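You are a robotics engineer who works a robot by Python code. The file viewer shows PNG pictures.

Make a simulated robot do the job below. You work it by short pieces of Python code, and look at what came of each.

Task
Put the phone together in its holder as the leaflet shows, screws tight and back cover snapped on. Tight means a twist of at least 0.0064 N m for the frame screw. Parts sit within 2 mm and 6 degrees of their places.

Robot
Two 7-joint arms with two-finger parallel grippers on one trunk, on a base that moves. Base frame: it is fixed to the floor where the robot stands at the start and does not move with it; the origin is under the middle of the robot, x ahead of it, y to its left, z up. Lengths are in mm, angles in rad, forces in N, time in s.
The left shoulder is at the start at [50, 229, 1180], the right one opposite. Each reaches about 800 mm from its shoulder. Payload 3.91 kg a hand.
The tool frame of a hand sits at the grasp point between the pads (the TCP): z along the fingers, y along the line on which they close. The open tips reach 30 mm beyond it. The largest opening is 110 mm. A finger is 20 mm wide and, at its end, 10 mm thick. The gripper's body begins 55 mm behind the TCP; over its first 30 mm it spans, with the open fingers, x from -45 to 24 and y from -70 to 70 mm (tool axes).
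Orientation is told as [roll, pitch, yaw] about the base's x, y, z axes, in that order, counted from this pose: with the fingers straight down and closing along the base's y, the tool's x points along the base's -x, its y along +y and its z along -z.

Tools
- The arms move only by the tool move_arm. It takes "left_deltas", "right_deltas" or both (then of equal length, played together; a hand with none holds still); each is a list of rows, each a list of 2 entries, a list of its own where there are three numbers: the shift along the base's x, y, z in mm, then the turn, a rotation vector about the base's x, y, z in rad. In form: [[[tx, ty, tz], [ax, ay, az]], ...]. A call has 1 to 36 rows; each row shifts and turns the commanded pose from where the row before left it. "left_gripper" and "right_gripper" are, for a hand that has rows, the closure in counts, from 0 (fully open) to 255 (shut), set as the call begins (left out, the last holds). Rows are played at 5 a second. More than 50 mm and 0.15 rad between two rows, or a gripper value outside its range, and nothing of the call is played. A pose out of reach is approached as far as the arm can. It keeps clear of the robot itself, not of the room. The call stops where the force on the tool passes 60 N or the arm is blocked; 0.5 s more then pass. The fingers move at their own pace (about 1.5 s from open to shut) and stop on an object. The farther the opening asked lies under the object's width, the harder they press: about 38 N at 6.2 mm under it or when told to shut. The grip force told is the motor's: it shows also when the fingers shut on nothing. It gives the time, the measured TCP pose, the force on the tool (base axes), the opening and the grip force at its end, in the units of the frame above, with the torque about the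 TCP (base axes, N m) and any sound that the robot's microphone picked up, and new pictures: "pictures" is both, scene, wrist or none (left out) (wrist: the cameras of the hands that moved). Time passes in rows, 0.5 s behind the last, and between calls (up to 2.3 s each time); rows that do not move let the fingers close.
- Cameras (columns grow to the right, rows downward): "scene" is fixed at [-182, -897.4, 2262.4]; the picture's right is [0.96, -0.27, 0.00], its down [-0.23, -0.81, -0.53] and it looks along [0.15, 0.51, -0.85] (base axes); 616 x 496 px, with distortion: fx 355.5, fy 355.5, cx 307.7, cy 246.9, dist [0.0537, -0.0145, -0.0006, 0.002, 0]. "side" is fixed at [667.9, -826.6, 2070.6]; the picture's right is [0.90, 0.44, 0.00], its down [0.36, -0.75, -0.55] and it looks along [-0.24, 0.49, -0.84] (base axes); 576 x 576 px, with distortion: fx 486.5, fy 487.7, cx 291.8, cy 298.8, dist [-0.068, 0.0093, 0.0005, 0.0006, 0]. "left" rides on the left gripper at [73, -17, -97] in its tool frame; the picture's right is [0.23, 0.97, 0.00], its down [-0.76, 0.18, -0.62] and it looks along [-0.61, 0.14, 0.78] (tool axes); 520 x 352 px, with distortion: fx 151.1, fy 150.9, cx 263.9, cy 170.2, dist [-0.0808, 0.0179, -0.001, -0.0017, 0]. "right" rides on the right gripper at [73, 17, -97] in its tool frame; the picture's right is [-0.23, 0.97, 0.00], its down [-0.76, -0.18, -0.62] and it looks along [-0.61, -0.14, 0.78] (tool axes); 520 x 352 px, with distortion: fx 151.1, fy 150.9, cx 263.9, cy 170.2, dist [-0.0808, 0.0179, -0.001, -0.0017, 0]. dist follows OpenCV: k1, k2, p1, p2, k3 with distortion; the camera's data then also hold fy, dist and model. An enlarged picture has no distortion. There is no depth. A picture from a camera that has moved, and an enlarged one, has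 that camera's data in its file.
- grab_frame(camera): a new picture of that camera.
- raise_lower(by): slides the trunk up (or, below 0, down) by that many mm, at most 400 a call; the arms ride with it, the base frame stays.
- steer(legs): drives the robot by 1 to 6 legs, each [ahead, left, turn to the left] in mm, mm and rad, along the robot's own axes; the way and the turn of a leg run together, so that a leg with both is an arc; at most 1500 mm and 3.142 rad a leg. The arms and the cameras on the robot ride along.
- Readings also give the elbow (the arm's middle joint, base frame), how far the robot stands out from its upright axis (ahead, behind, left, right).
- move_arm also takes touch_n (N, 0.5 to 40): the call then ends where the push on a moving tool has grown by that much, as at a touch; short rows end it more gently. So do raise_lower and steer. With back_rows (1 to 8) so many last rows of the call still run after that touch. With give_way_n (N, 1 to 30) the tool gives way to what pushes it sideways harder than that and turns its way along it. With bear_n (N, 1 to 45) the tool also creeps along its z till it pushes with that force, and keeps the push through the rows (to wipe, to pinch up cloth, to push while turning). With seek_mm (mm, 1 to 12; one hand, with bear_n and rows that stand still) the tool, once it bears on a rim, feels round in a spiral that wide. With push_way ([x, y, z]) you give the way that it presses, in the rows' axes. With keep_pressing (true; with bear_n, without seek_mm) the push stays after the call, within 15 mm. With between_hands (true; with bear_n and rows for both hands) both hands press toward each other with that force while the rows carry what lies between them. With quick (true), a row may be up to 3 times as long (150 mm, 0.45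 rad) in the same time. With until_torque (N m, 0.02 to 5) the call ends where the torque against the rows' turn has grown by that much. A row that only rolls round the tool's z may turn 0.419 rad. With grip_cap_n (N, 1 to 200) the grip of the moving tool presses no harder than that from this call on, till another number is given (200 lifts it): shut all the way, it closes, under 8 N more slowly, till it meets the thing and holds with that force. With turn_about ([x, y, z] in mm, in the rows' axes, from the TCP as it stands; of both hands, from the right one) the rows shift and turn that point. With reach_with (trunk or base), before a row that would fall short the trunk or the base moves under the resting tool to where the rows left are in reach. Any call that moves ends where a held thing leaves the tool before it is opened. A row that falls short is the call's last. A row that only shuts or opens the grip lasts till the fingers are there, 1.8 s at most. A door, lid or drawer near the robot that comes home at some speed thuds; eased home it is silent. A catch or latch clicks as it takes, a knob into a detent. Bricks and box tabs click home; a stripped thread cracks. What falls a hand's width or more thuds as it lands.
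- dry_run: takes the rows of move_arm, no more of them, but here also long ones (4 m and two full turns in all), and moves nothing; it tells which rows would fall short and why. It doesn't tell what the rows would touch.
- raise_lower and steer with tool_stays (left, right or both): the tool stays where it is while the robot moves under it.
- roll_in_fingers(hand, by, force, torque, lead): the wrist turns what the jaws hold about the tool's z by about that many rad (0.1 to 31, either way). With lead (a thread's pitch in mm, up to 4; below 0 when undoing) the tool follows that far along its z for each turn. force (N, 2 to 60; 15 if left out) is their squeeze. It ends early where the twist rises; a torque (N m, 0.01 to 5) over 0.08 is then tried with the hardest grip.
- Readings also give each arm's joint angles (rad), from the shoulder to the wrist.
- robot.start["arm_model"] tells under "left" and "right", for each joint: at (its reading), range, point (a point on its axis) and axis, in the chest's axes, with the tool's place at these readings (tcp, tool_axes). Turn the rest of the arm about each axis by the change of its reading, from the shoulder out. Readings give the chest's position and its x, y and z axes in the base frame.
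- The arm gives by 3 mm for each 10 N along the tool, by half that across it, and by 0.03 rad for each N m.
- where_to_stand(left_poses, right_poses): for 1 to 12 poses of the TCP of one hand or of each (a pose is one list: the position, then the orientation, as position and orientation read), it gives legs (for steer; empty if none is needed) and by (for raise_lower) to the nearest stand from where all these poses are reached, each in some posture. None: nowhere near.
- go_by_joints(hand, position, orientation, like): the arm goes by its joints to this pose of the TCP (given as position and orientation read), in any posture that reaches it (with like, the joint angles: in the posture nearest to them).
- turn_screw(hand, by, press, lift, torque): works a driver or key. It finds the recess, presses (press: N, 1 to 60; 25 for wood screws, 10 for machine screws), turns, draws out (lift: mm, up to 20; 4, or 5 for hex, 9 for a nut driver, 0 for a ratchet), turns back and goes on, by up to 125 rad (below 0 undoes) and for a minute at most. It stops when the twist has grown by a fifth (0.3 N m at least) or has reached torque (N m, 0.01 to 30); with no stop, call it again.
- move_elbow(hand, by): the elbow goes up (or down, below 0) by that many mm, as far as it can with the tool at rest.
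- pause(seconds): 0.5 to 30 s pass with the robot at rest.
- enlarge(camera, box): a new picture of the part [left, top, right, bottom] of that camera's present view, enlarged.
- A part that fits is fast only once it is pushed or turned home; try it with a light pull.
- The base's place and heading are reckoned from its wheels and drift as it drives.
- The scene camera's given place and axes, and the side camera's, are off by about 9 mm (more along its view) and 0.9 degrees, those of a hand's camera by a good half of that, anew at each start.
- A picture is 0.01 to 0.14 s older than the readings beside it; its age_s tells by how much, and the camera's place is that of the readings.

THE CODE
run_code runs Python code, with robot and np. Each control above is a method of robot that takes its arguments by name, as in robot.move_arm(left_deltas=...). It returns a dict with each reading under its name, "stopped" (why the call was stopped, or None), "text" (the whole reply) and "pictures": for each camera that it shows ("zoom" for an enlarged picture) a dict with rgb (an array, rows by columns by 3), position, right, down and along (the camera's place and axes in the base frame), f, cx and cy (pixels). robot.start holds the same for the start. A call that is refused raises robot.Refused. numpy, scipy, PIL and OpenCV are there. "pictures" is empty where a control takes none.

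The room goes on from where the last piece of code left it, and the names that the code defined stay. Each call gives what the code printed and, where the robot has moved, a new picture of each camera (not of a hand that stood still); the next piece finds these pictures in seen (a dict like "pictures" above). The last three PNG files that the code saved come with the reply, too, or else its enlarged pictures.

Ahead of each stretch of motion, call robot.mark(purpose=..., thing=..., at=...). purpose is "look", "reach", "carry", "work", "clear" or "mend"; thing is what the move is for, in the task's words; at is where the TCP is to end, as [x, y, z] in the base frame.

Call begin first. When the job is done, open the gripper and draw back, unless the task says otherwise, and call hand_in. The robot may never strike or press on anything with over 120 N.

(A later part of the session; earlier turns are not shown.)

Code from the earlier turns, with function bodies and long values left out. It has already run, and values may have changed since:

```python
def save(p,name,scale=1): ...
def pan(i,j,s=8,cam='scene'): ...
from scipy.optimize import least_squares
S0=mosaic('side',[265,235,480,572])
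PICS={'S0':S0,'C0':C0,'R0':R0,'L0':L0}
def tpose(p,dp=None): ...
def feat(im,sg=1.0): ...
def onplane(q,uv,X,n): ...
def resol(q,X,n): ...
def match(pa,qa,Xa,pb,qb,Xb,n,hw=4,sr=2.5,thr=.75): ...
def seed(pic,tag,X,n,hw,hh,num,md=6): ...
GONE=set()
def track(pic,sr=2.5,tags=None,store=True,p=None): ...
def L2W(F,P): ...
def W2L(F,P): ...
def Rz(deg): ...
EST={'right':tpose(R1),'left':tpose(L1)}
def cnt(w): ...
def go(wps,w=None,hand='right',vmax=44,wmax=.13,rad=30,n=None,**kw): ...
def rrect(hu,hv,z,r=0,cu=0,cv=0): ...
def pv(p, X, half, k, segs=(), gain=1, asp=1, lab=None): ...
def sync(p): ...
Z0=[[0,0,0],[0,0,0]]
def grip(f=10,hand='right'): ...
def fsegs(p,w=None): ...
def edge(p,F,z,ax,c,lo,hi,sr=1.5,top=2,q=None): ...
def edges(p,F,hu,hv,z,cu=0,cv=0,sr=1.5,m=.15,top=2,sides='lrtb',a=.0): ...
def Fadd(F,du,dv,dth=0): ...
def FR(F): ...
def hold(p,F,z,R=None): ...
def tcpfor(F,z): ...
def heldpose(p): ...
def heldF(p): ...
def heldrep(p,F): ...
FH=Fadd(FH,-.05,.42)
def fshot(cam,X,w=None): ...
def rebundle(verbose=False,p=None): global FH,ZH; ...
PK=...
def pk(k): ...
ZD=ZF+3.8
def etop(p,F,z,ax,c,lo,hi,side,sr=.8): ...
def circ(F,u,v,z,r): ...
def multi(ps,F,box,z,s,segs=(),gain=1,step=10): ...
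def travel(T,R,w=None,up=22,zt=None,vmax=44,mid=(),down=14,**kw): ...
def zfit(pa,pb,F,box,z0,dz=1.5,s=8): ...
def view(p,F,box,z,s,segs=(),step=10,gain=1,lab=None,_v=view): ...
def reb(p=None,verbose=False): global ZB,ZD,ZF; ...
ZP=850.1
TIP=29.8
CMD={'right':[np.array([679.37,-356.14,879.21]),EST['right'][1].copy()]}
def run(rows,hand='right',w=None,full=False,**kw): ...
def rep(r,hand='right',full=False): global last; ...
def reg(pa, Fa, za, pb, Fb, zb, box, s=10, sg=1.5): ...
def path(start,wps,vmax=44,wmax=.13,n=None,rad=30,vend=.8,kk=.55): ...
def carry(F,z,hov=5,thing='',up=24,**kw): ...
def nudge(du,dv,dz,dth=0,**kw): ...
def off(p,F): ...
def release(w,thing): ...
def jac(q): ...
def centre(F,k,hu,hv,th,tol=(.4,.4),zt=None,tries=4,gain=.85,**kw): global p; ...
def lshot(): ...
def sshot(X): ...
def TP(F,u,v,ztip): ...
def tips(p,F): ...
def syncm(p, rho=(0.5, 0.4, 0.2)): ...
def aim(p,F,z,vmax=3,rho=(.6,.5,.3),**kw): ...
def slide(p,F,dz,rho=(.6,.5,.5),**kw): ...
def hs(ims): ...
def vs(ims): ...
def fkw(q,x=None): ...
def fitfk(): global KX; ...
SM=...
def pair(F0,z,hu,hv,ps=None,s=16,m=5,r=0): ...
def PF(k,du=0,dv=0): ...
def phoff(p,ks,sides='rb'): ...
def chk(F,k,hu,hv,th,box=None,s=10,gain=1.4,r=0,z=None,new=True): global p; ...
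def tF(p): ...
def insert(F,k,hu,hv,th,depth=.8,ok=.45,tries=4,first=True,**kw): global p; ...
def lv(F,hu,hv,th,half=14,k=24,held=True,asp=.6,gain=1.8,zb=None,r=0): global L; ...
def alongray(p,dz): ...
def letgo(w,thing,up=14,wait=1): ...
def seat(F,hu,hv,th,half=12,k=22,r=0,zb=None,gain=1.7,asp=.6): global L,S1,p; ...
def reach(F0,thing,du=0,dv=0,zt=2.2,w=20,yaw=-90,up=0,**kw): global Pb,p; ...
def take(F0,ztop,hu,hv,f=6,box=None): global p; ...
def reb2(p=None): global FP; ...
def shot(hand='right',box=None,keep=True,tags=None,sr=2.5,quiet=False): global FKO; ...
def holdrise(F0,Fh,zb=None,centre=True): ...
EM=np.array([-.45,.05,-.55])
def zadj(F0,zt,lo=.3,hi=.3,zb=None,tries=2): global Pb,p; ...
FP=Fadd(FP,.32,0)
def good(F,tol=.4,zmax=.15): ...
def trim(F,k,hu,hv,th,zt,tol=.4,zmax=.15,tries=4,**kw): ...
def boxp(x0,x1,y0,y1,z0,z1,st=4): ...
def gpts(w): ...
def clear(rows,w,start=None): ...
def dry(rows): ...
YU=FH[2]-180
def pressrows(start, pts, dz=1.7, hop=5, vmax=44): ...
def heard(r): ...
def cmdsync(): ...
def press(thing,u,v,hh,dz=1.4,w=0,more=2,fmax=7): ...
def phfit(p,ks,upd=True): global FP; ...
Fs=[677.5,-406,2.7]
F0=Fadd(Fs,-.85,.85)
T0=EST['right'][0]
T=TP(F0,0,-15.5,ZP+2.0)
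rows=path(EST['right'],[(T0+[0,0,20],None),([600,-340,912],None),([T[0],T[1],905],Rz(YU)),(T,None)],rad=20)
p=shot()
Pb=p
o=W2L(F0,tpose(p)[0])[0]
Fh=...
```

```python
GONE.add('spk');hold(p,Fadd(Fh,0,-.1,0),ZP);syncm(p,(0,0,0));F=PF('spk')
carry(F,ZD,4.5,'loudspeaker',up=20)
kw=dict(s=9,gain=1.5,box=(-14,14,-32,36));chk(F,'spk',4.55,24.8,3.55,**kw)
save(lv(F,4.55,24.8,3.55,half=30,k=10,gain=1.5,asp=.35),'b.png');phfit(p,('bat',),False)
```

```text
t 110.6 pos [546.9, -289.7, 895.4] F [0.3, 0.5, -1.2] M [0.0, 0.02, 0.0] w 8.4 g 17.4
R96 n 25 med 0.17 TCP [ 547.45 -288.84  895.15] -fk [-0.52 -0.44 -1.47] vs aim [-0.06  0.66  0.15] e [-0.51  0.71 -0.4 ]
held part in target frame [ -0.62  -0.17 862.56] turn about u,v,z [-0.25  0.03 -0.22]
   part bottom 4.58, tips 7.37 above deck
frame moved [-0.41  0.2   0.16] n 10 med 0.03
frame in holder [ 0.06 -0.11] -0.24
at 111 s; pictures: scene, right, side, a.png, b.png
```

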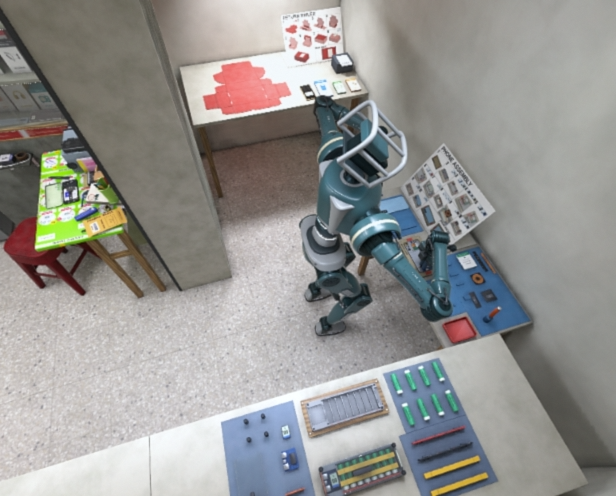

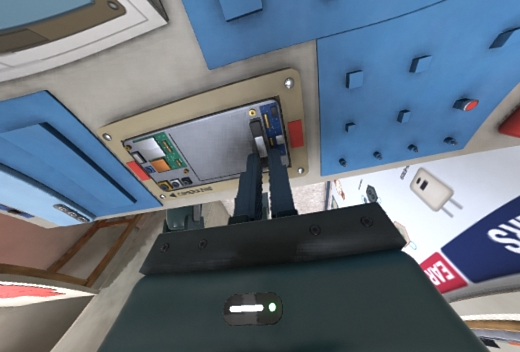

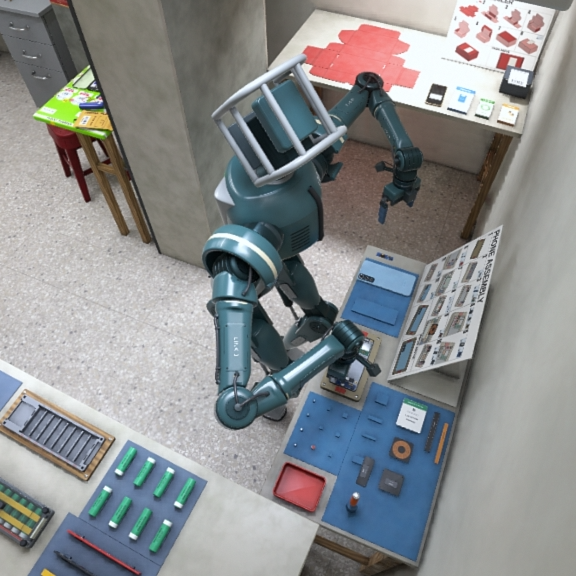

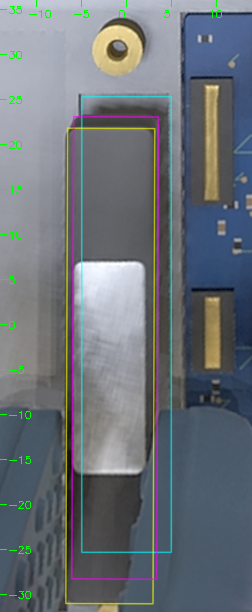

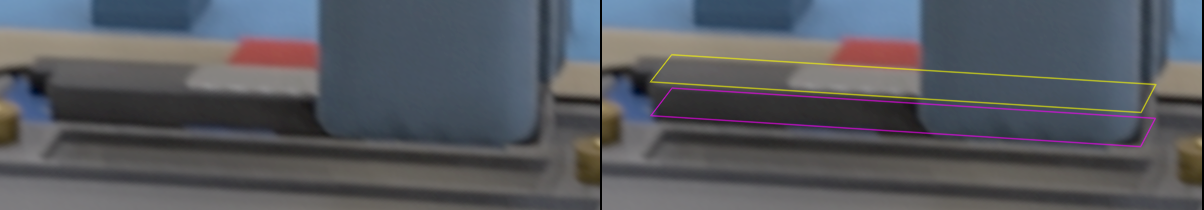

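```python
phfit(p,('bat',));F=PF('spk')
ok=insert(F,'spk',4.55,24.8,3.55,depth=1.0,ok=.5,tries=4,**kw);print(ok)
def pushhome(thing,n=3,fmax=6.5,step=.8):
    robot.mark(purpose='work',thing=thing,at=(EST['right'][0]-[0,0,1]).tolist())
    if heard(last): return True
    for i in range(n):
        r=run([[[0,0,-step*(1.6 if i==0 else 1)],[0,0,0]],Z0])
        if heard(r): return True
        if r['right_force'][2]>fmax: break
    return False
if ok: print(pushhome('loudspeaker'));chk(F,'spk',4.55,24.8,3.55,**kw)
```

```text
frame moved [-0.41  0.2   0.16] n 10 med 0.03
frame in holder [-0.35  0.09] -0.08
t 111.5 pos [547.7, -288.8, 889.5] F [-0.4, 0.3, 2.3] M [0.01, 0.04, 0.0] w 8.4 g 18.0
R98 n 26 med 0.11 TCP [ 548.73 -288.07  889.98] -fk [ 0.16  0.1  -0.36] vs aim [0.87 1.05 0.48] e [ 0.39  1.43 -0.02]
held part in target frame [ -0.95   1.01 857.51] turn about u,v,z [ 0.16 -0.18  0.17]
   part bottom -0.47, tips 2.20 above deck
t 112.4 pos [546.2, -288.3, 890.3] F [0.0, -1.4, 0.0] M [0.02, 0.03, 0.02] w 8.4 g 17.7
R99 n 26 med 0.12 TCP [ 546.63 -288.33  889.86] -fk [-0.1   0.02 -0.53] vs aim [-1.13  0.73 -0.29] e [-0.99  1.75 -0.31]
held part in target frame [ -0.82  -1.11 857.37] turn about u,v,z [ 0.14 -0.13  0.19]
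   part bottom -0.60, tips 2.08 above deck
True
t 112.9 pos [546.1, -288.3, 890.1] F [-0.3, 0.6, 2.3] M [0.0, 0.0, 0.05] w 8.4 g 17.6
t 113.7 pos [547.8, -289.4, 889.6] F [0.7, 1.7, 4.7] M [0.08, -0.04, 0.06] w 8.4 g 17.8
t 114.2 pos [546.8, -290.7, 887.9] F [0.9, 0.0, 2.4] M [-0.05, -0.03, 0.0] w 8.4 g 17.9
    ['heard: snap']
True
R100 n 25 med 0.10 TCP [ 547.23 -289.19  888.28] -fk [-0.07  0.45  0.19] vs aim [-0.53 -0.13  1.02] e [-0.39  0.89  1.  ]
held part in target frame [  0.08  -0.5  855.82] turn about u,v,z [ 0.23 -0.14  0.17]
   part bottom -2.16, tips 0.50 above deck
at 114 s; pictures: scene, right, side, a.png
```

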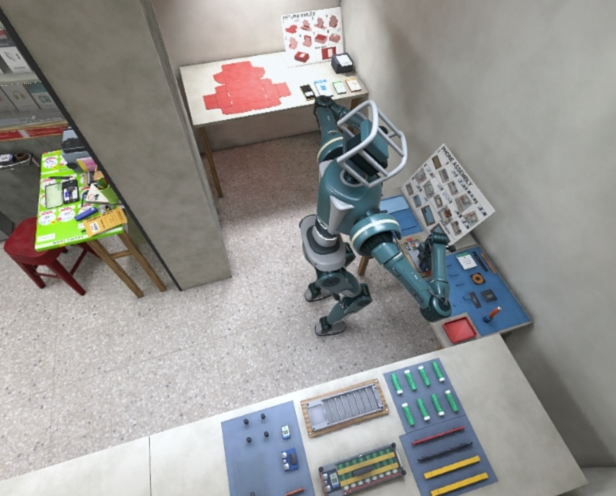

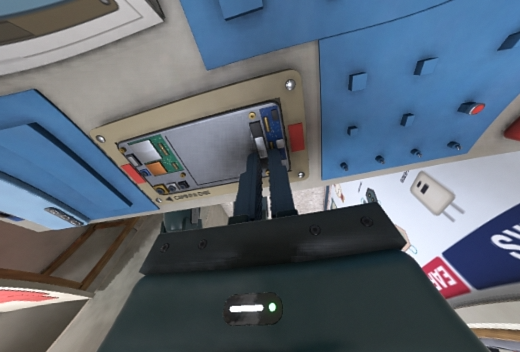

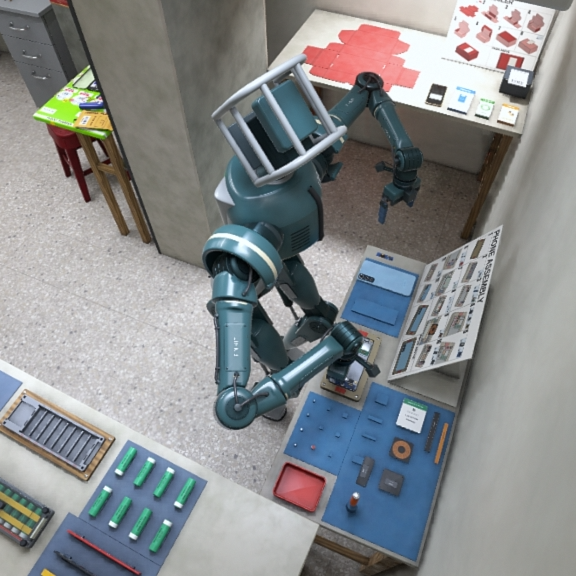

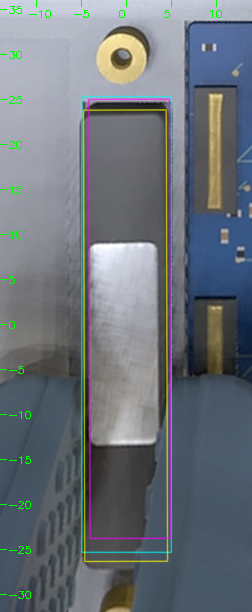

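```python
letgo(13,'loudspeaker');p=shot();phfit(p,('bat',));F=PF('spk');L=lshot();sg=[L2W(F,rrect(4.55,24.8,ZD+2.05))]
save(vs([pv(L,L2W(F,[0,0,ZD])[0],36,14,sg,1.5,.25),np.rot90(view(p,F,(-9,9,-36,36),ZD+2.05,14,sg,5,1.5))]),'a.png')
```

```text
t 115.6 pos [545.0, -289.8, 899.9] F [0.2, 0.0, 0.0] M [-0.02, 0.02, 0.01] w 12.6 g 0.2
R101 n 24 med 0.17 TCP [ 546.2  -289.53  900.53] -fk [0.42 0.13 0.42] vs aim [-1.03 -0.34 -1.75] e [-1.42  0.55 -0.75]
frame moved [ 0.69 -0.39 -0.01] n 8 med 0.03
frame in holder [ 0.34 -0.3 ] -0.09
at 116 s; pictures: scene, right, side, a.png
```

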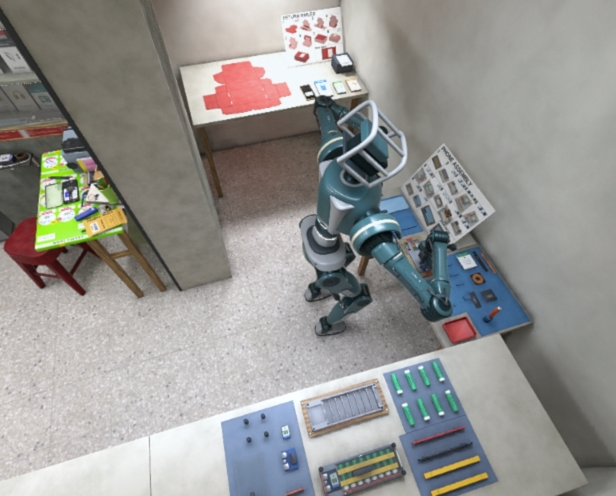

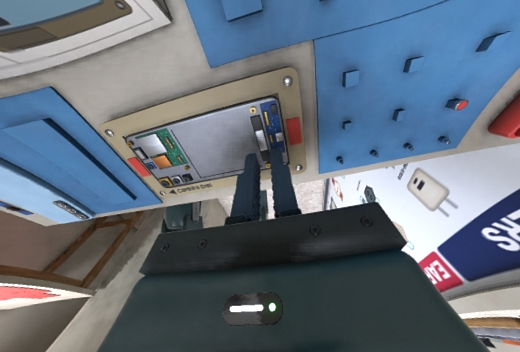

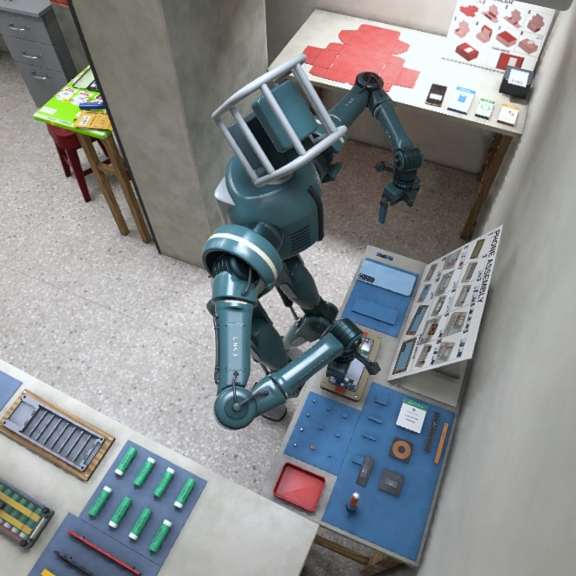

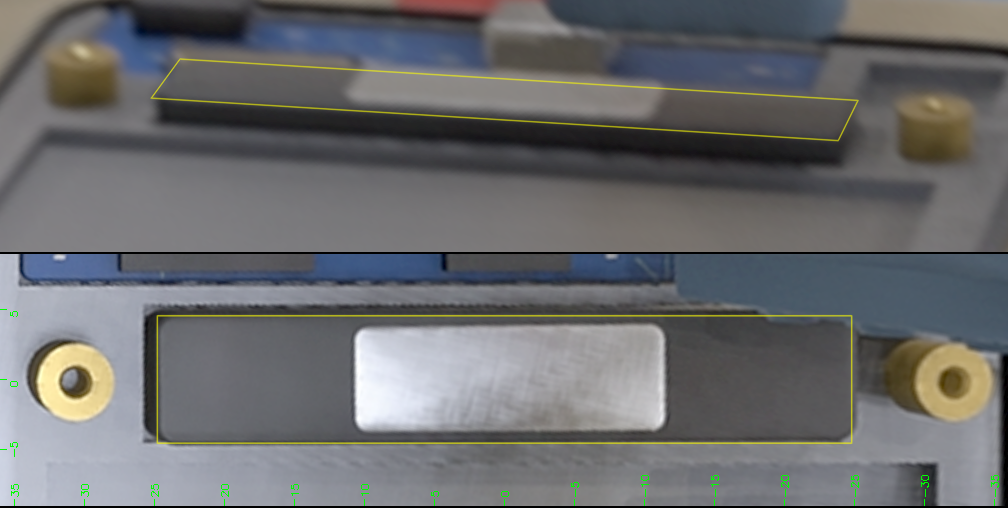

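```python
EM=np.array([-.4,.45,-.75])
F0=SM['mot'];reach(F0,'vibration motor',du=1.8,zt=1.9,w=18)
save(hs([view(q_,F0,(-9,9,-9,9),853.6,18,[circ(F0,0,0,853.6,4.75)],2,1.3) for q_ in(S0,p)]),'a.png')
```

```text
t 119.5 pos [561.1, -493.1, 880.9] F [-0.6, -1.1, 0.3] M [0.0, 0.0, 0.03] w 18.8 g 0.1
R103 n 10 med 0.16 TCP [ 562.9  -492.82  880.69] -fk [ 0.15 -0.9  -0.28] vs aim [ 0.59 -0.12 -1.11] e [ 0.19  0.33 -1.86]
TCP in part frame [1.94 0.59] tips above stand 0.79
at 119 s; pictures: scene, right, side, a.png
```

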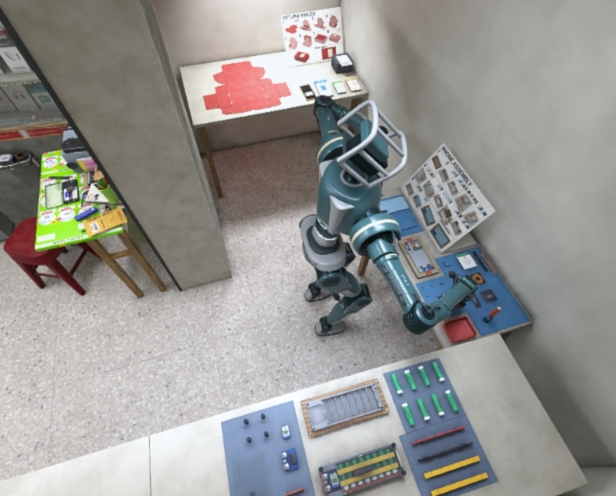

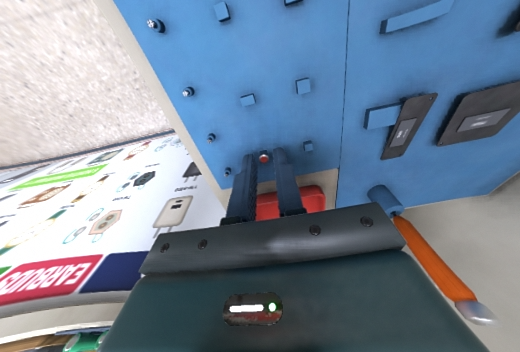

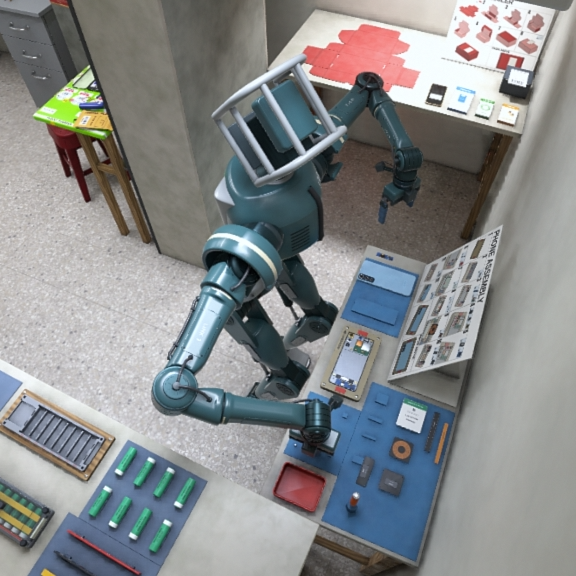

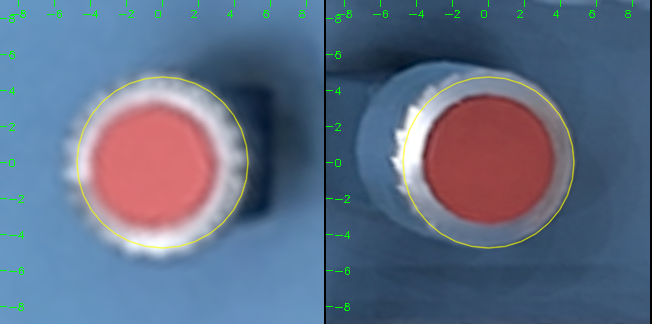

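```python
F0=Fadd(F0,-.3,.15);save(np.zeros((8,8,3)),'a.png')
if zadj(F0,2.0,.55,.55):
    sync(p);grip(6);p=shot()
    Fh=reg(Pb,F0,854.1,p,F0,854.1,(-6,6,-4.5,2),s=14,sg=2);Fh[2]=F0[2]
    if abs(last['right_gripper_width']-9.4)<.7:
        holdrise(F0,Fh);F=PF('mot');carry(F,ZD,4,'vibration motor',up=20)
        kw=dict(s=16,gain=1.3,r=4.74);chk(F,'mot',4.75,4.75,4,**kw);phfit(p,('bat',),False)
        save(lv(F,4.75,4.75,4,half=10,k=22,gain=1.3,r=4.74),'b.png')
```

```text
t 120.2 pos [563.1, -493.7, 882.6] F [1.2, 0.0, 0.3] M [-0.01, 0.02, 0.0] w 18.8 g 0.2
R104 n 10 med 0.15 TCP [ 562.89 -492.68  881.67] -fk [ 0.47 -0.63 -0.22] vs aim [-0.01  0.15 -0.23] e [ 0.18  0.48 -2.09]
tips above stand 1.77
t 121.1 pos [563.2, -493.6, 882.9] F [0.04, 0.37, -0.03] M [0.01, -0.01, 0.02] w 9.1 g 7.3
R105 n 10 med 0.15 TCP [ 563.   -492.58  882.18] -fk [ 0.92 -0.36  0.29] vs aim [0.11 0.1  0.52] e [ 0.29  0.58 -1.58]
reg [ 0.53  0.47 -0.11] ncc 0.95
rise 0.82
t 123.4 pos [535.2, -306.9, 893.5] F [-1.1, -0.5, -0.7] M [-0.01, 0.0, -0.01] w 9.1 g 6.9
   (trunk moved)
R106 n 16 med 0.15 TCP [ 535.79 -306.56  893.77] -fk [ 0.04 -0.67  0.31] vs aim [1.28 0.3  0.53] e [ 0.88  0.75 -0.22]
held part in target frame [ -0.26   1.33 862.51] turn about u,v,z [0.07 0.04 0.03]
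   part bottom 4.53, tips 5.99 above deck
frame moved [0.09 0.08 0.01] n 12 med 0.02
frame in holder [ 0.34 -0.3 ] -0.09
at 123 s; pictures: scene, right, side, a.png, b.png
```

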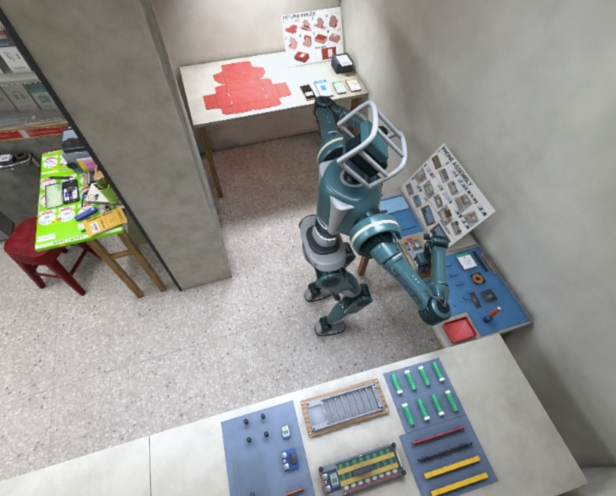

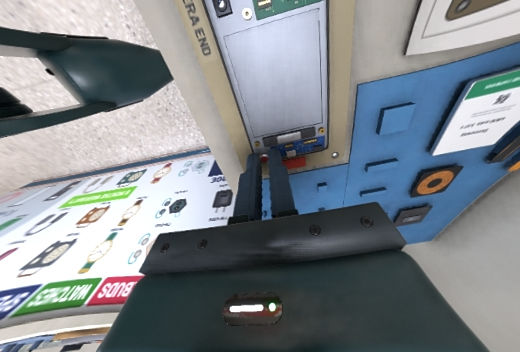

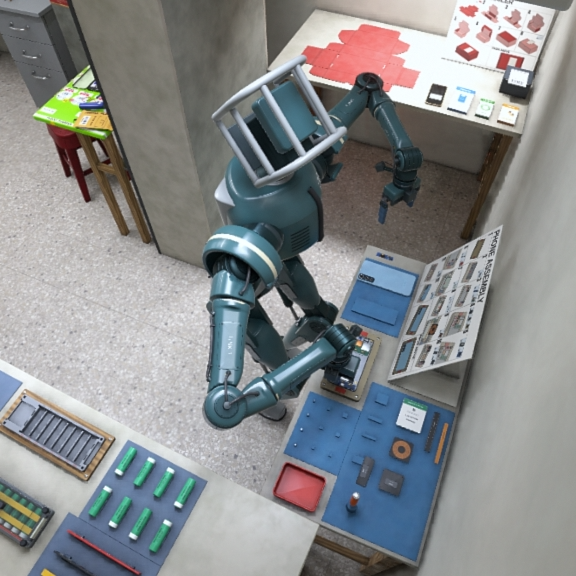

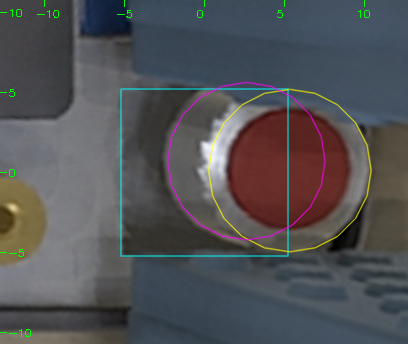

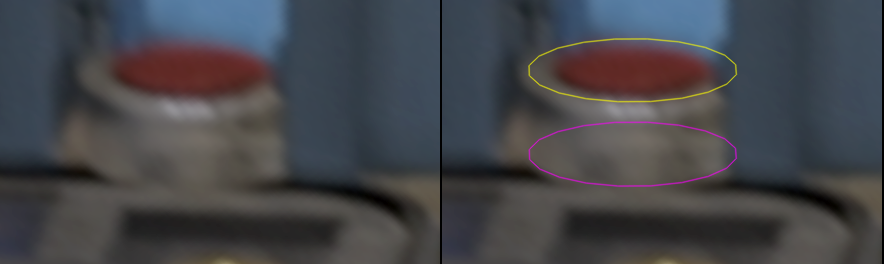

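```python
FKO=tpose(p)[0]-fkw(p['q'])[0];FP=Fadd(FP,.09,.08);F=PF('mot')
aim(p,F,ZD-.8);chk(F,'mot',4.75,4.75,4,**kw)
if trim(F,'mot',4.75,4.75,4,ZD-.8,tol=.5,zmax=-.2,**kw):
    letgo(14,'vibration motor',up=7);p=shot();phfit(p,('bat',));F=PF('mot');im=lv(F,4.75,4.75,4,half=10,k=20,gain=1.3,r=4.74,held=False)
    save(hs([im,view(p,F,(-8,8,-8,8),ZD+2.6,15,[circ(F,0,0,ZD+2.6,4.75)],5,1.3)]),'a.png')
```

```text
t 124.1 pos [534.0, -307.0, 889.3] F [-0.2, -1.0, 0.3] M [0.0, 0.03, 0.03] w 9.1 g 6.8
R108 n 14 med 0.13 TCP [ 534.96 -307.02  889.01] -fk [0.63 0.51 0.26] vs aim [ 0.4  -0.05  0.56] e [ 0.77  0.55 -0.03]
held part in target frame [  0.04   0.39 857.74] turn about u,v,z [0.06 0.1  0.04]
   part bottom -0.23, tips 1.23 above deck
t 125.5 pos [534.1, -307.8, 894.9] F [0.2, 0.5, 0.2] M [0.03, -0.02, 0.01] w 14.1 g 0.1
R109 n 17 med 0.08 TCP [ 534.75 -307.34  895.12] -fk [0.65 0.4  0.58] vs aim [-0.21 -0.32 -0.88] e [ 0.56  0.23 -0.91]
frame moved [0.03 0.02 0.  ] n 12 med 0.02
frame in holder [ 0.46 -0.2 ] -0.08
at 126 s; pictures: scene, right, side, a.png
```

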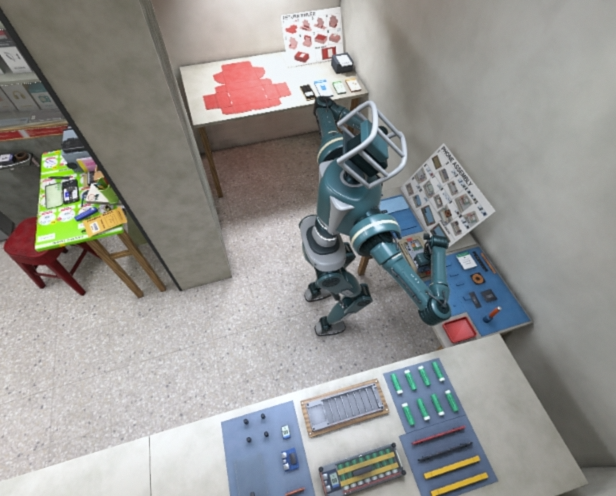

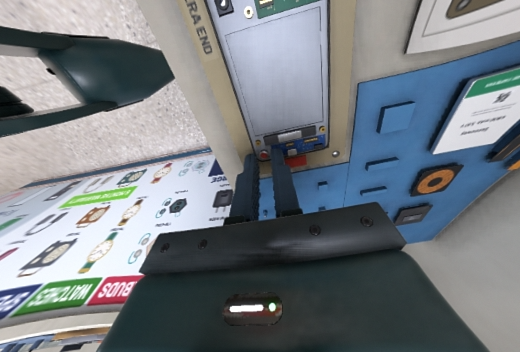

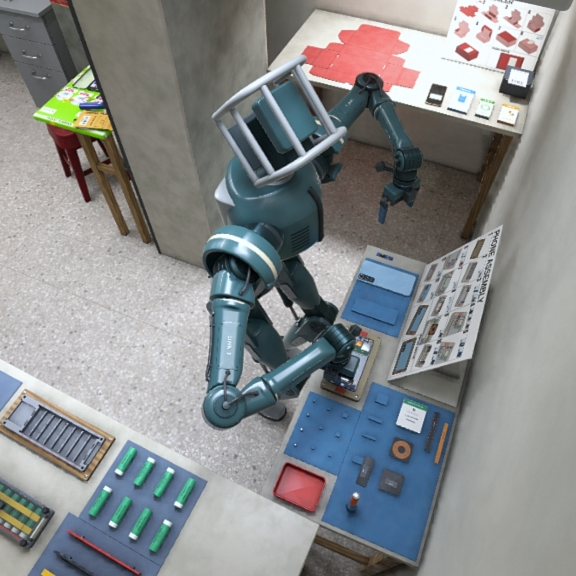

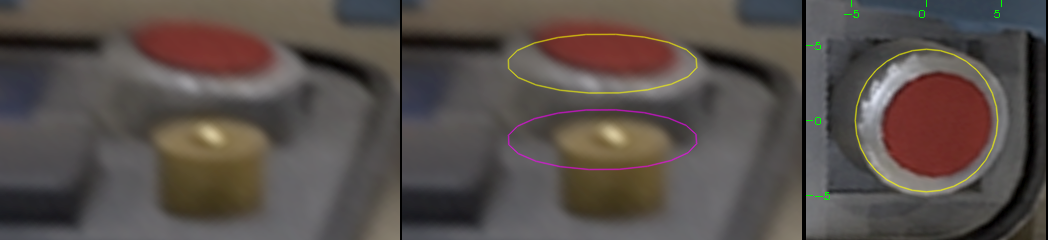

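```python
syncm(p);Rm=FR(FP);z0=EST['right'][0][2]-TIP-ZD
robot.mark(purpose='mend',thing='vibration motor',at=TP(F,2,-1,ZD+3).tolist())
r=run([Z0]+[[(Rm@d).tolist(),[0,0,0]] for d in np.array([[0,.2,(4.6-z0)*.6],[0,0,(4.6-z0)*.4],[0,-.5,-.7],[0,-.7,-.6],[0,-.1,-1.0],[0,0,-.6],[0,0,0]])],w=0)
p=shot();print(tpose(p)[0][2]-TIP-ZD);save(lv(F,4.75,4.75,4,half=10,k=20,gain=1.6,r=4.74,held=False),'a.png')
```

```text
t 128.1 pos [533.1, -306.5, 890.8] F [1.4, 0.7, 3.8] M [0.07, 0.0, 0.01] w 0.0 g 1.6
    ['heard: snap']
R111 n 13 med 0.24 TCP [ 533.72 -306.66  890.23] -fk [-0.06  0.72  0.19] vs aim [0.55 0.59 0.75] e [ 0.64  0.95 -0.03]
2.4525981661292917
at 128 s; pictures: scene, right, side, a.png
```

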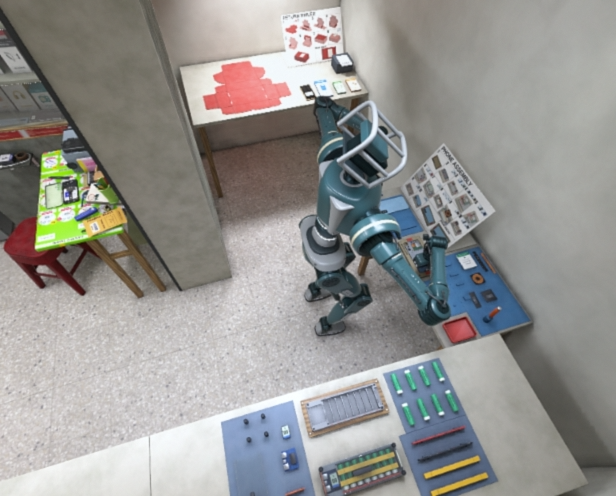

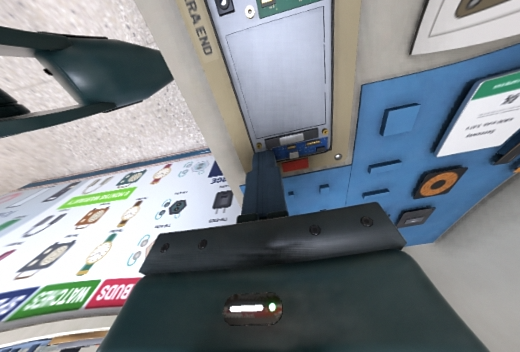

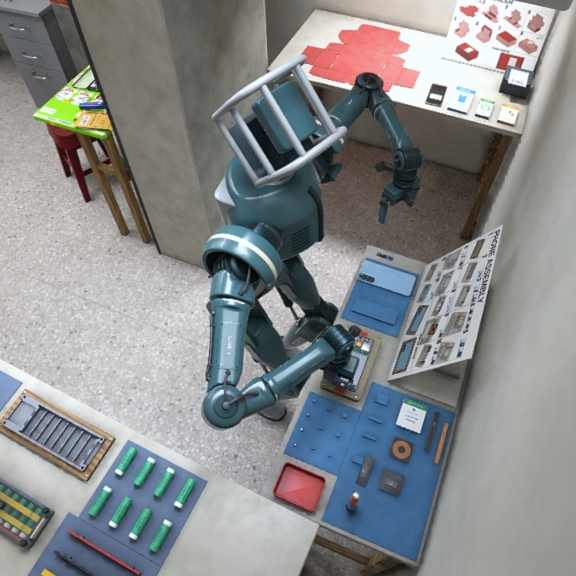

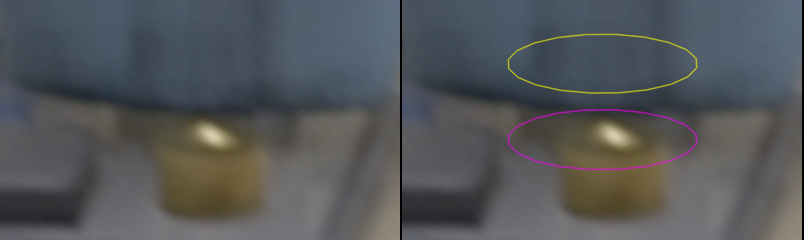

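```python
Fb=[762.5,-305,2.7]
for q_ in(S0,PICS['R15']): edges(q_,Fb,38.75,31.75,854.4,sr=3,a=.2,top=2)
cmdsync();robot.mark(purpose='clear',thing='vibration motor',at=(EST['right'][0]+[0,0,14]).tolist())
run([[[0,0,5],[0,0,0]],[[0,0,9],[0,0,0]]]);p=shot();phfit(p,('bat',));F=PF('mot')
save(hs([lv(F,4.75,4.75,4,half=10,k=16,gain=1.3,r=4.74,held=False),view(S0,Fb,(-45,45,-38,38),854.4,5,[L2W(Fb,rrect(38.75,31.75,854.4,3))])]),'a.png')
```

```text
l -38.75 [(-37.71, 159), (-36.83, -126)] | [(-37.67, 130), (-36.79, -104)]
   r 38.75 [(39.55, -389), (41.47, -141)] | [(39.59, -364), (41.51, -137)]
   t 31.75 [(28.83, 35), (30.27, 24)] | [(28.79, 32), (30.19, 28)]
   b -31.75 [(-34.75, -147)] | [(-34.67, -58)]
   l -38.75 [(-37.31, 515), (-36.99, -1001)] | [(-37.35, 197), (-36.99, -479)]
   r 38.75 [(38.99, -382), (39.67, -344)] | [(38.99, -470), (39.67, -240)]
   t 31.75 [(29.07, 16), (30.07, 19)] | [(29.35, 15), (30.43, 10)]
   b -31.75 [(-34.55, 44)] | [(-34.55, -34)]
t 129.0 pos [532.5, -307.3, 904.1] F [0.3, 0.1, 0.9] M [0.04, 0.01, 0.03] w 0.0 g 1.1
R113 n 29 med 0.20 TCP [ 533.52 -307.27  903.65] -fk [ 0.55 -0.36 -0.01] vs aim [ 0.84 -0.1   0.14] e [ 0.44  0.35 -0.61]
frame moved [ 0.02 -0.19  0.06] n 12 med 0.03
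frame in holder [ 0.48 -0.39] -0.02
at 129 s; pictures: scene, right, side, a.png
```

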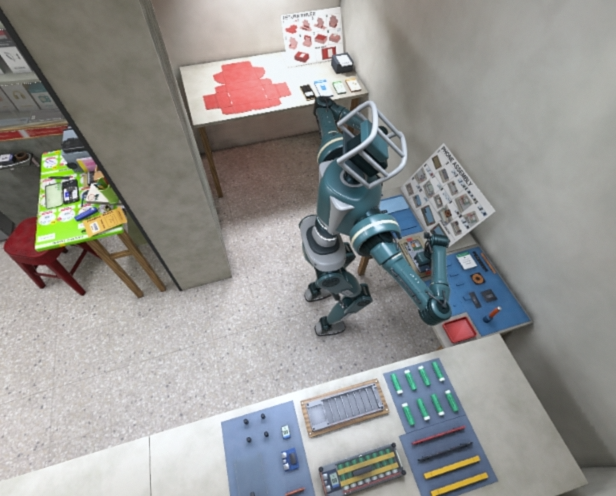

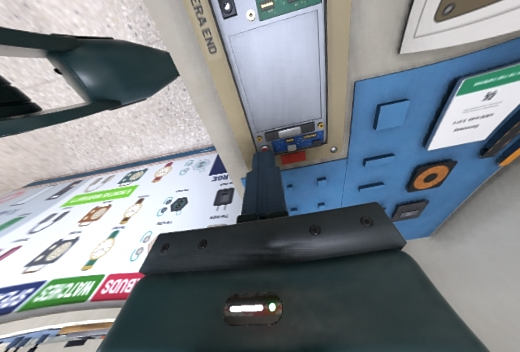

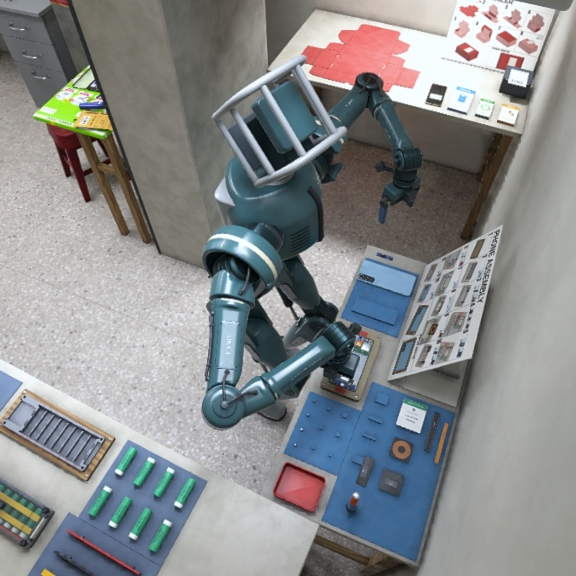

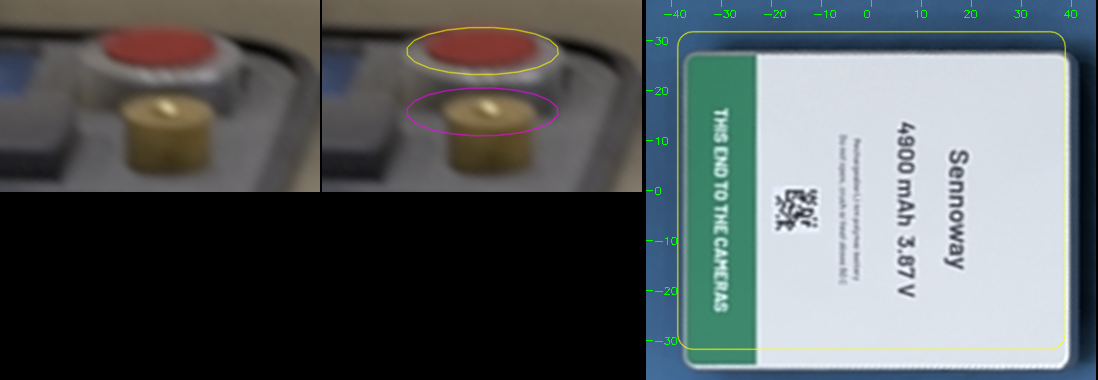

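```python
import inspect
a=robot.grab_frame(camera='side')['pictures']['side']['rgb'];b=robot.grab_frame(camera='scene')['pictures']['scene']['rgb']
save(hs([a,b]),'a.png')
save(vs([hs([pan(i,1,5) for i in range(5)]),hs([pan(i,2,5) for i in range(3)])]),'b.png')
Fb=Fadd([762.5,-305,2.7],1.15,-3.8)
save(hs([view(PICS[n],Fb,(-50,135,-50,105),852,4.5,[L2W(Fb,rrect(38.7,31.75,854.5))],10,1.5) for n in('S0','R93')]),'c.png')
```

```text
at 129 s; pictures: a.png, c.png
```

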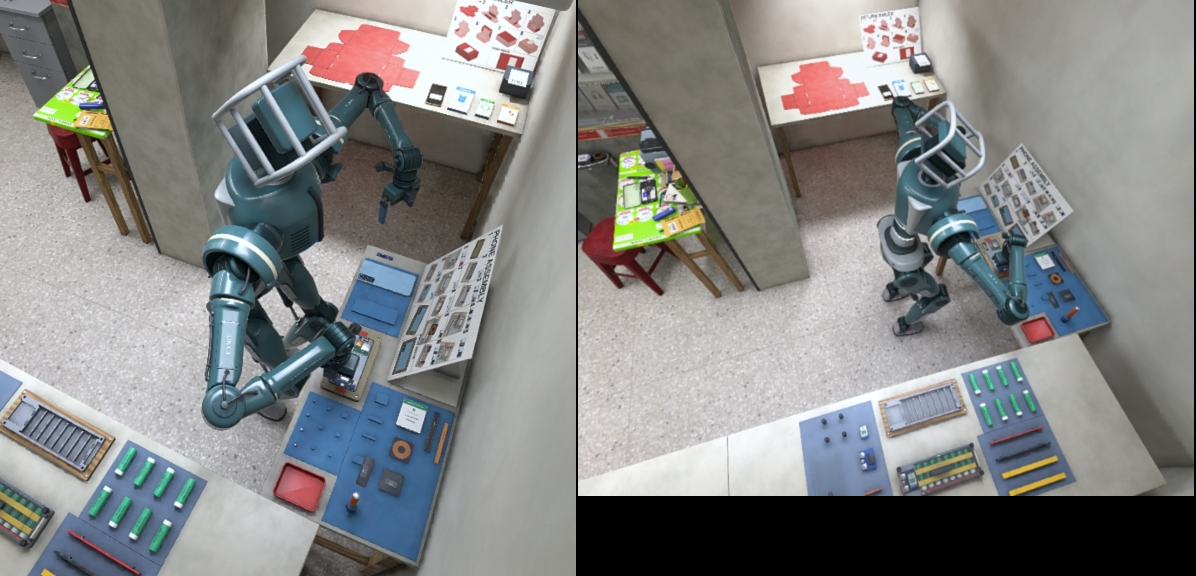

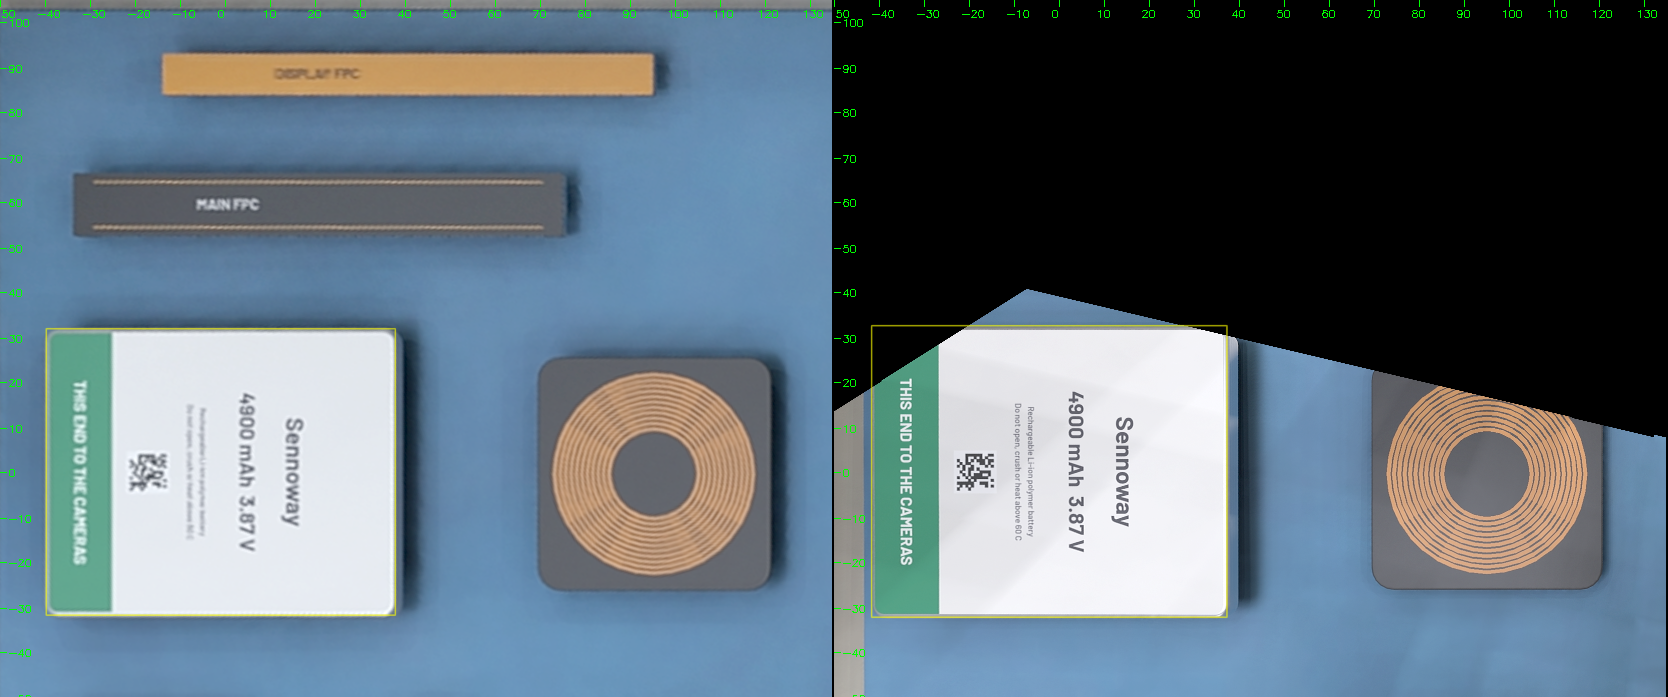

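```python
ims=[pan(i,1,6) for i in range(1,5)]+[pan(i,2,6) for i in range(2)]
print([a.shape for a in ims])
save(vs([hs(ims[:3]),hs(ims[3:])]),'b2.png')
```

```text
[(522, 486, 3), (522, 486, 3), (522, 486, 3), (522, 486, 3), (522, 486, 3), (522, 486, 3)]
at 129 s; pictures: b2.png
```

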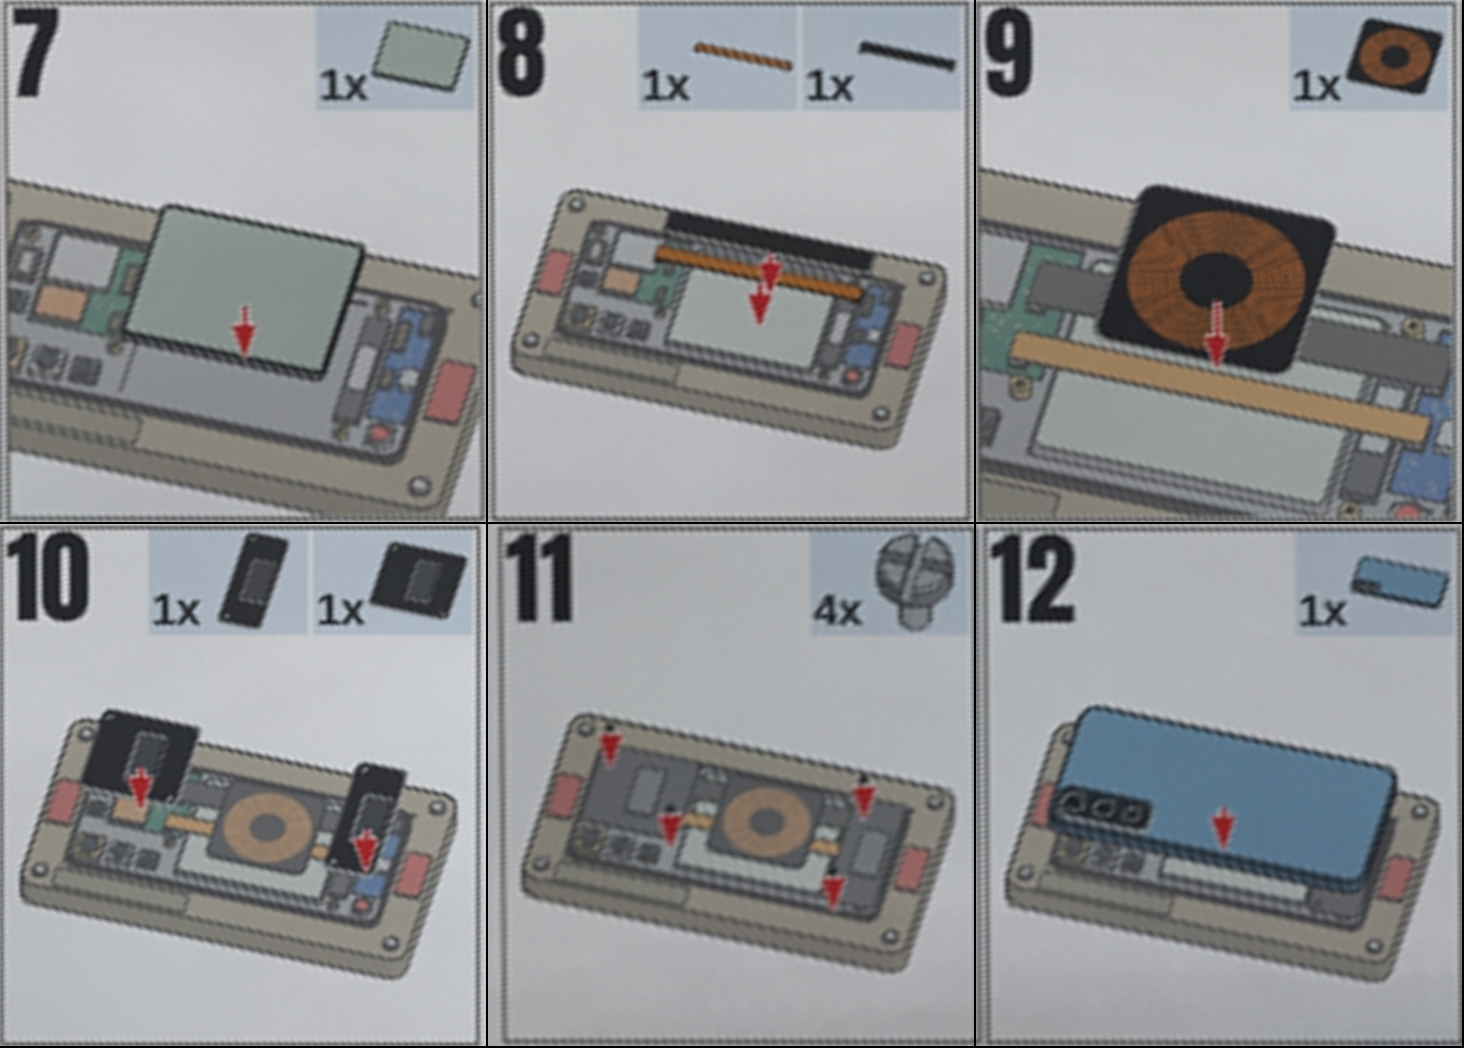

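```python
for n in('S0','R93','R78'):
    print(n);edges(PICS[n],Fb,38.7,31.75,854.5,top=3,sides='lrtb' if n=='S0' else 'rb')
cmdsync();YW=FP[2]-270
for du in(0,3,5):
    T=TP(Fb,du,0,ZP+2.3);T0=EST['right'][0]
    rows=path(EST['right'],[([590,-345,915],Rz(-150)),([650,-350,918],Rz(-215)),([T[0]-8,T[1]-6,906],Rz(Fb[2]-270)),(T+[0,0,12],None),(T,None)],wmax=.148,rad=30)
    clear(rows,74)
dry(rows)
print(np.round([np.linalg.norm(r[0]) for r in rows],1),np.round([np.linalg.norm(r[1]) for r in rows],2))
```

```text
S0
   l -38.70 [(-38.8, 159), (-37.96, -129)] | [(-38.76, 139), (-37.92, -115)]
   r 38.70 [(37.6, 85), (38.44, -388)] | [(38.48, -386)]
   t 31.75 [(31.33, -204)] | [(31.09, -269)]
   b -31.75 [(-31.93, 335), (-30.93, -112)] | [(-31.89, 379)]
R93
   r 38.70 [(38.56, -838)] | [(38.48, -602), (39.2, -126)]
   b -31.75 [(-31.97, 223), (-31.09, 339)] | [(-31.73, 292), (-31.13, 415)]
R78
   r 38.70 [] | []
   b -31.75 [] | []
27 rows; clearance {'leaflet': (17.1, 26), 'wall': (59.9, 24), 'driver': (130.4, 18), 'table': (9.4, 26)}
27 rows; clearance {'leaflet': (19.8, 26), 'wall': (59.9, 24), 'driver': (129.4, 18), 'table': (9.4, 26)}
27 rows; clearance {'leaflet': (21.6, 26), 'wall': (59.9, 24), 'driver': (128.7, 18), 'table': (9.4, 26)}
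every row is in reach
[ 1.7  3.8  6.6  9.4  9.4  9.4  8.5  8.4  8.3  8.3  8.3  8.4  8.6 10.7 10.6 10.6 10.6 10.7 14.  17.3 17.3 24.3 13.4  9.2  7.   3.5  1.4] [0.03 0.06 0.1  0.15 0.15 0.15 0.15 0.15 0.15 0.15 0.15 0.15 0.15 0.15 0.15 0.15 0.15 0.15 0.15 0.15 0.15 0.15 0.13 0.01 0.   0.   0.  ]
at 129 s; pictures: scene, side
```

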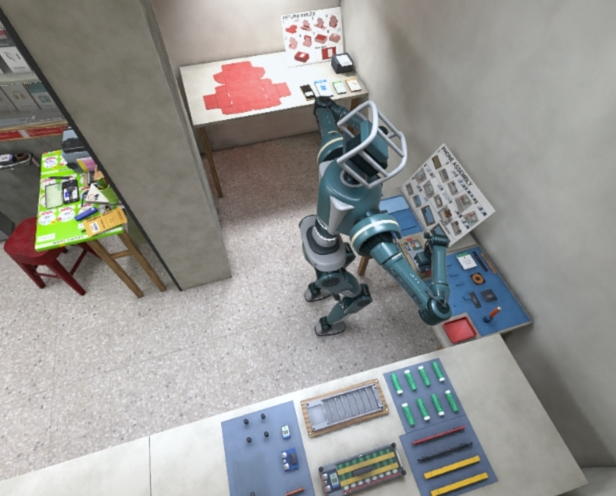

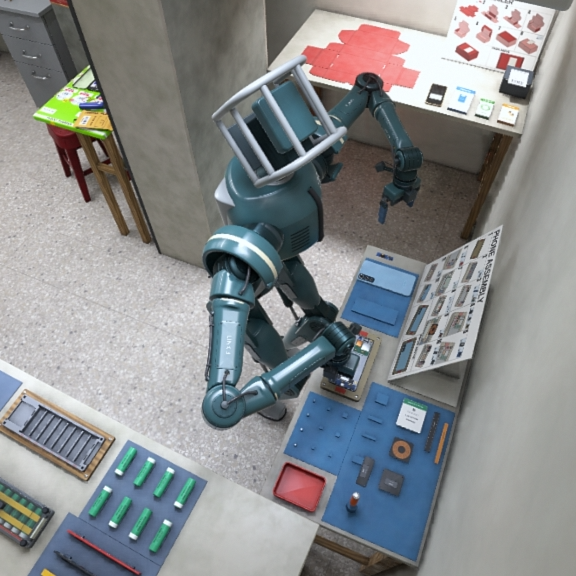

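```python
Fb=Fadd(Fb,-.15,-.1,-.1)
T=TP(Fb,2,0,ZP+2.4);robot.mark(purpose='reach',thing='battery',at=T.tolist())
rows=path(EST['right'],[([590,-345,915],Rz(-150)),([650,-350,918],Rz(-215)),([T[0]-8,T[1]-6,906],Rz(Fb[2]-270)),(T+[0,0,12],None),(T,None)],wmax=.148,rad=30)
run(rows,w=75);p=shot();Pb=p;o=W2L(Fb,tpose(p)[0])[0];print('TCP in part frame',o[:2],'tips above stand %.2f'%(o[2]-TIP-ZP),tF(p))
edges(p,Fb,38.7,31.75,854.5,top=3)
save(view(p,Fb,(-50,135,-50,105),854.5,7,[L2W(Fb,rrect(38.7,31.75,854.5))]+fsegs(p),10,1.3),'a.png')
```

```text
t 134.7 pos [760.6, -308.3, 881.7] F [-0.6, 1.2, -0.4] M [-0.01, 0.01, 0.03] w 75.2 g 0.0
   (trunk moved)
R115 n 50 med 0.29 TCP [ 760.86 -307.02  882.  ] -fk [0.18 1.21 0.32] vs aim [ 2.12  1.16 -0.3 ] e [ 1.72  1.61 -1.05]
TCP in part frame [0.94 2.17] tips above stand 2.10 [np.float64(760.8629017554199), np.float64(-307.02008421823734), np.float64(-177.47685565812674)]
   l -38.70 [(-38.32, 129), (-37.84, -149)] | [(-38.4, 152), (-37.88, -180)]
   r 38.70 [(38.36, -264)] | [(37.92, -109), (38.68, -67), (39.12, -191)]
   t 31.75 [(31.69, -288)] | [(31.01, -172), (31.77, -446)]
   b -31.75 [(-32.25, -44), (-31.89, 216), (-31.25, 95)] | [(-31.85, 382), (-31.37, -99), (-31.05, 88)]
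at 135 s; pictures: scene, right, side, a.png
```

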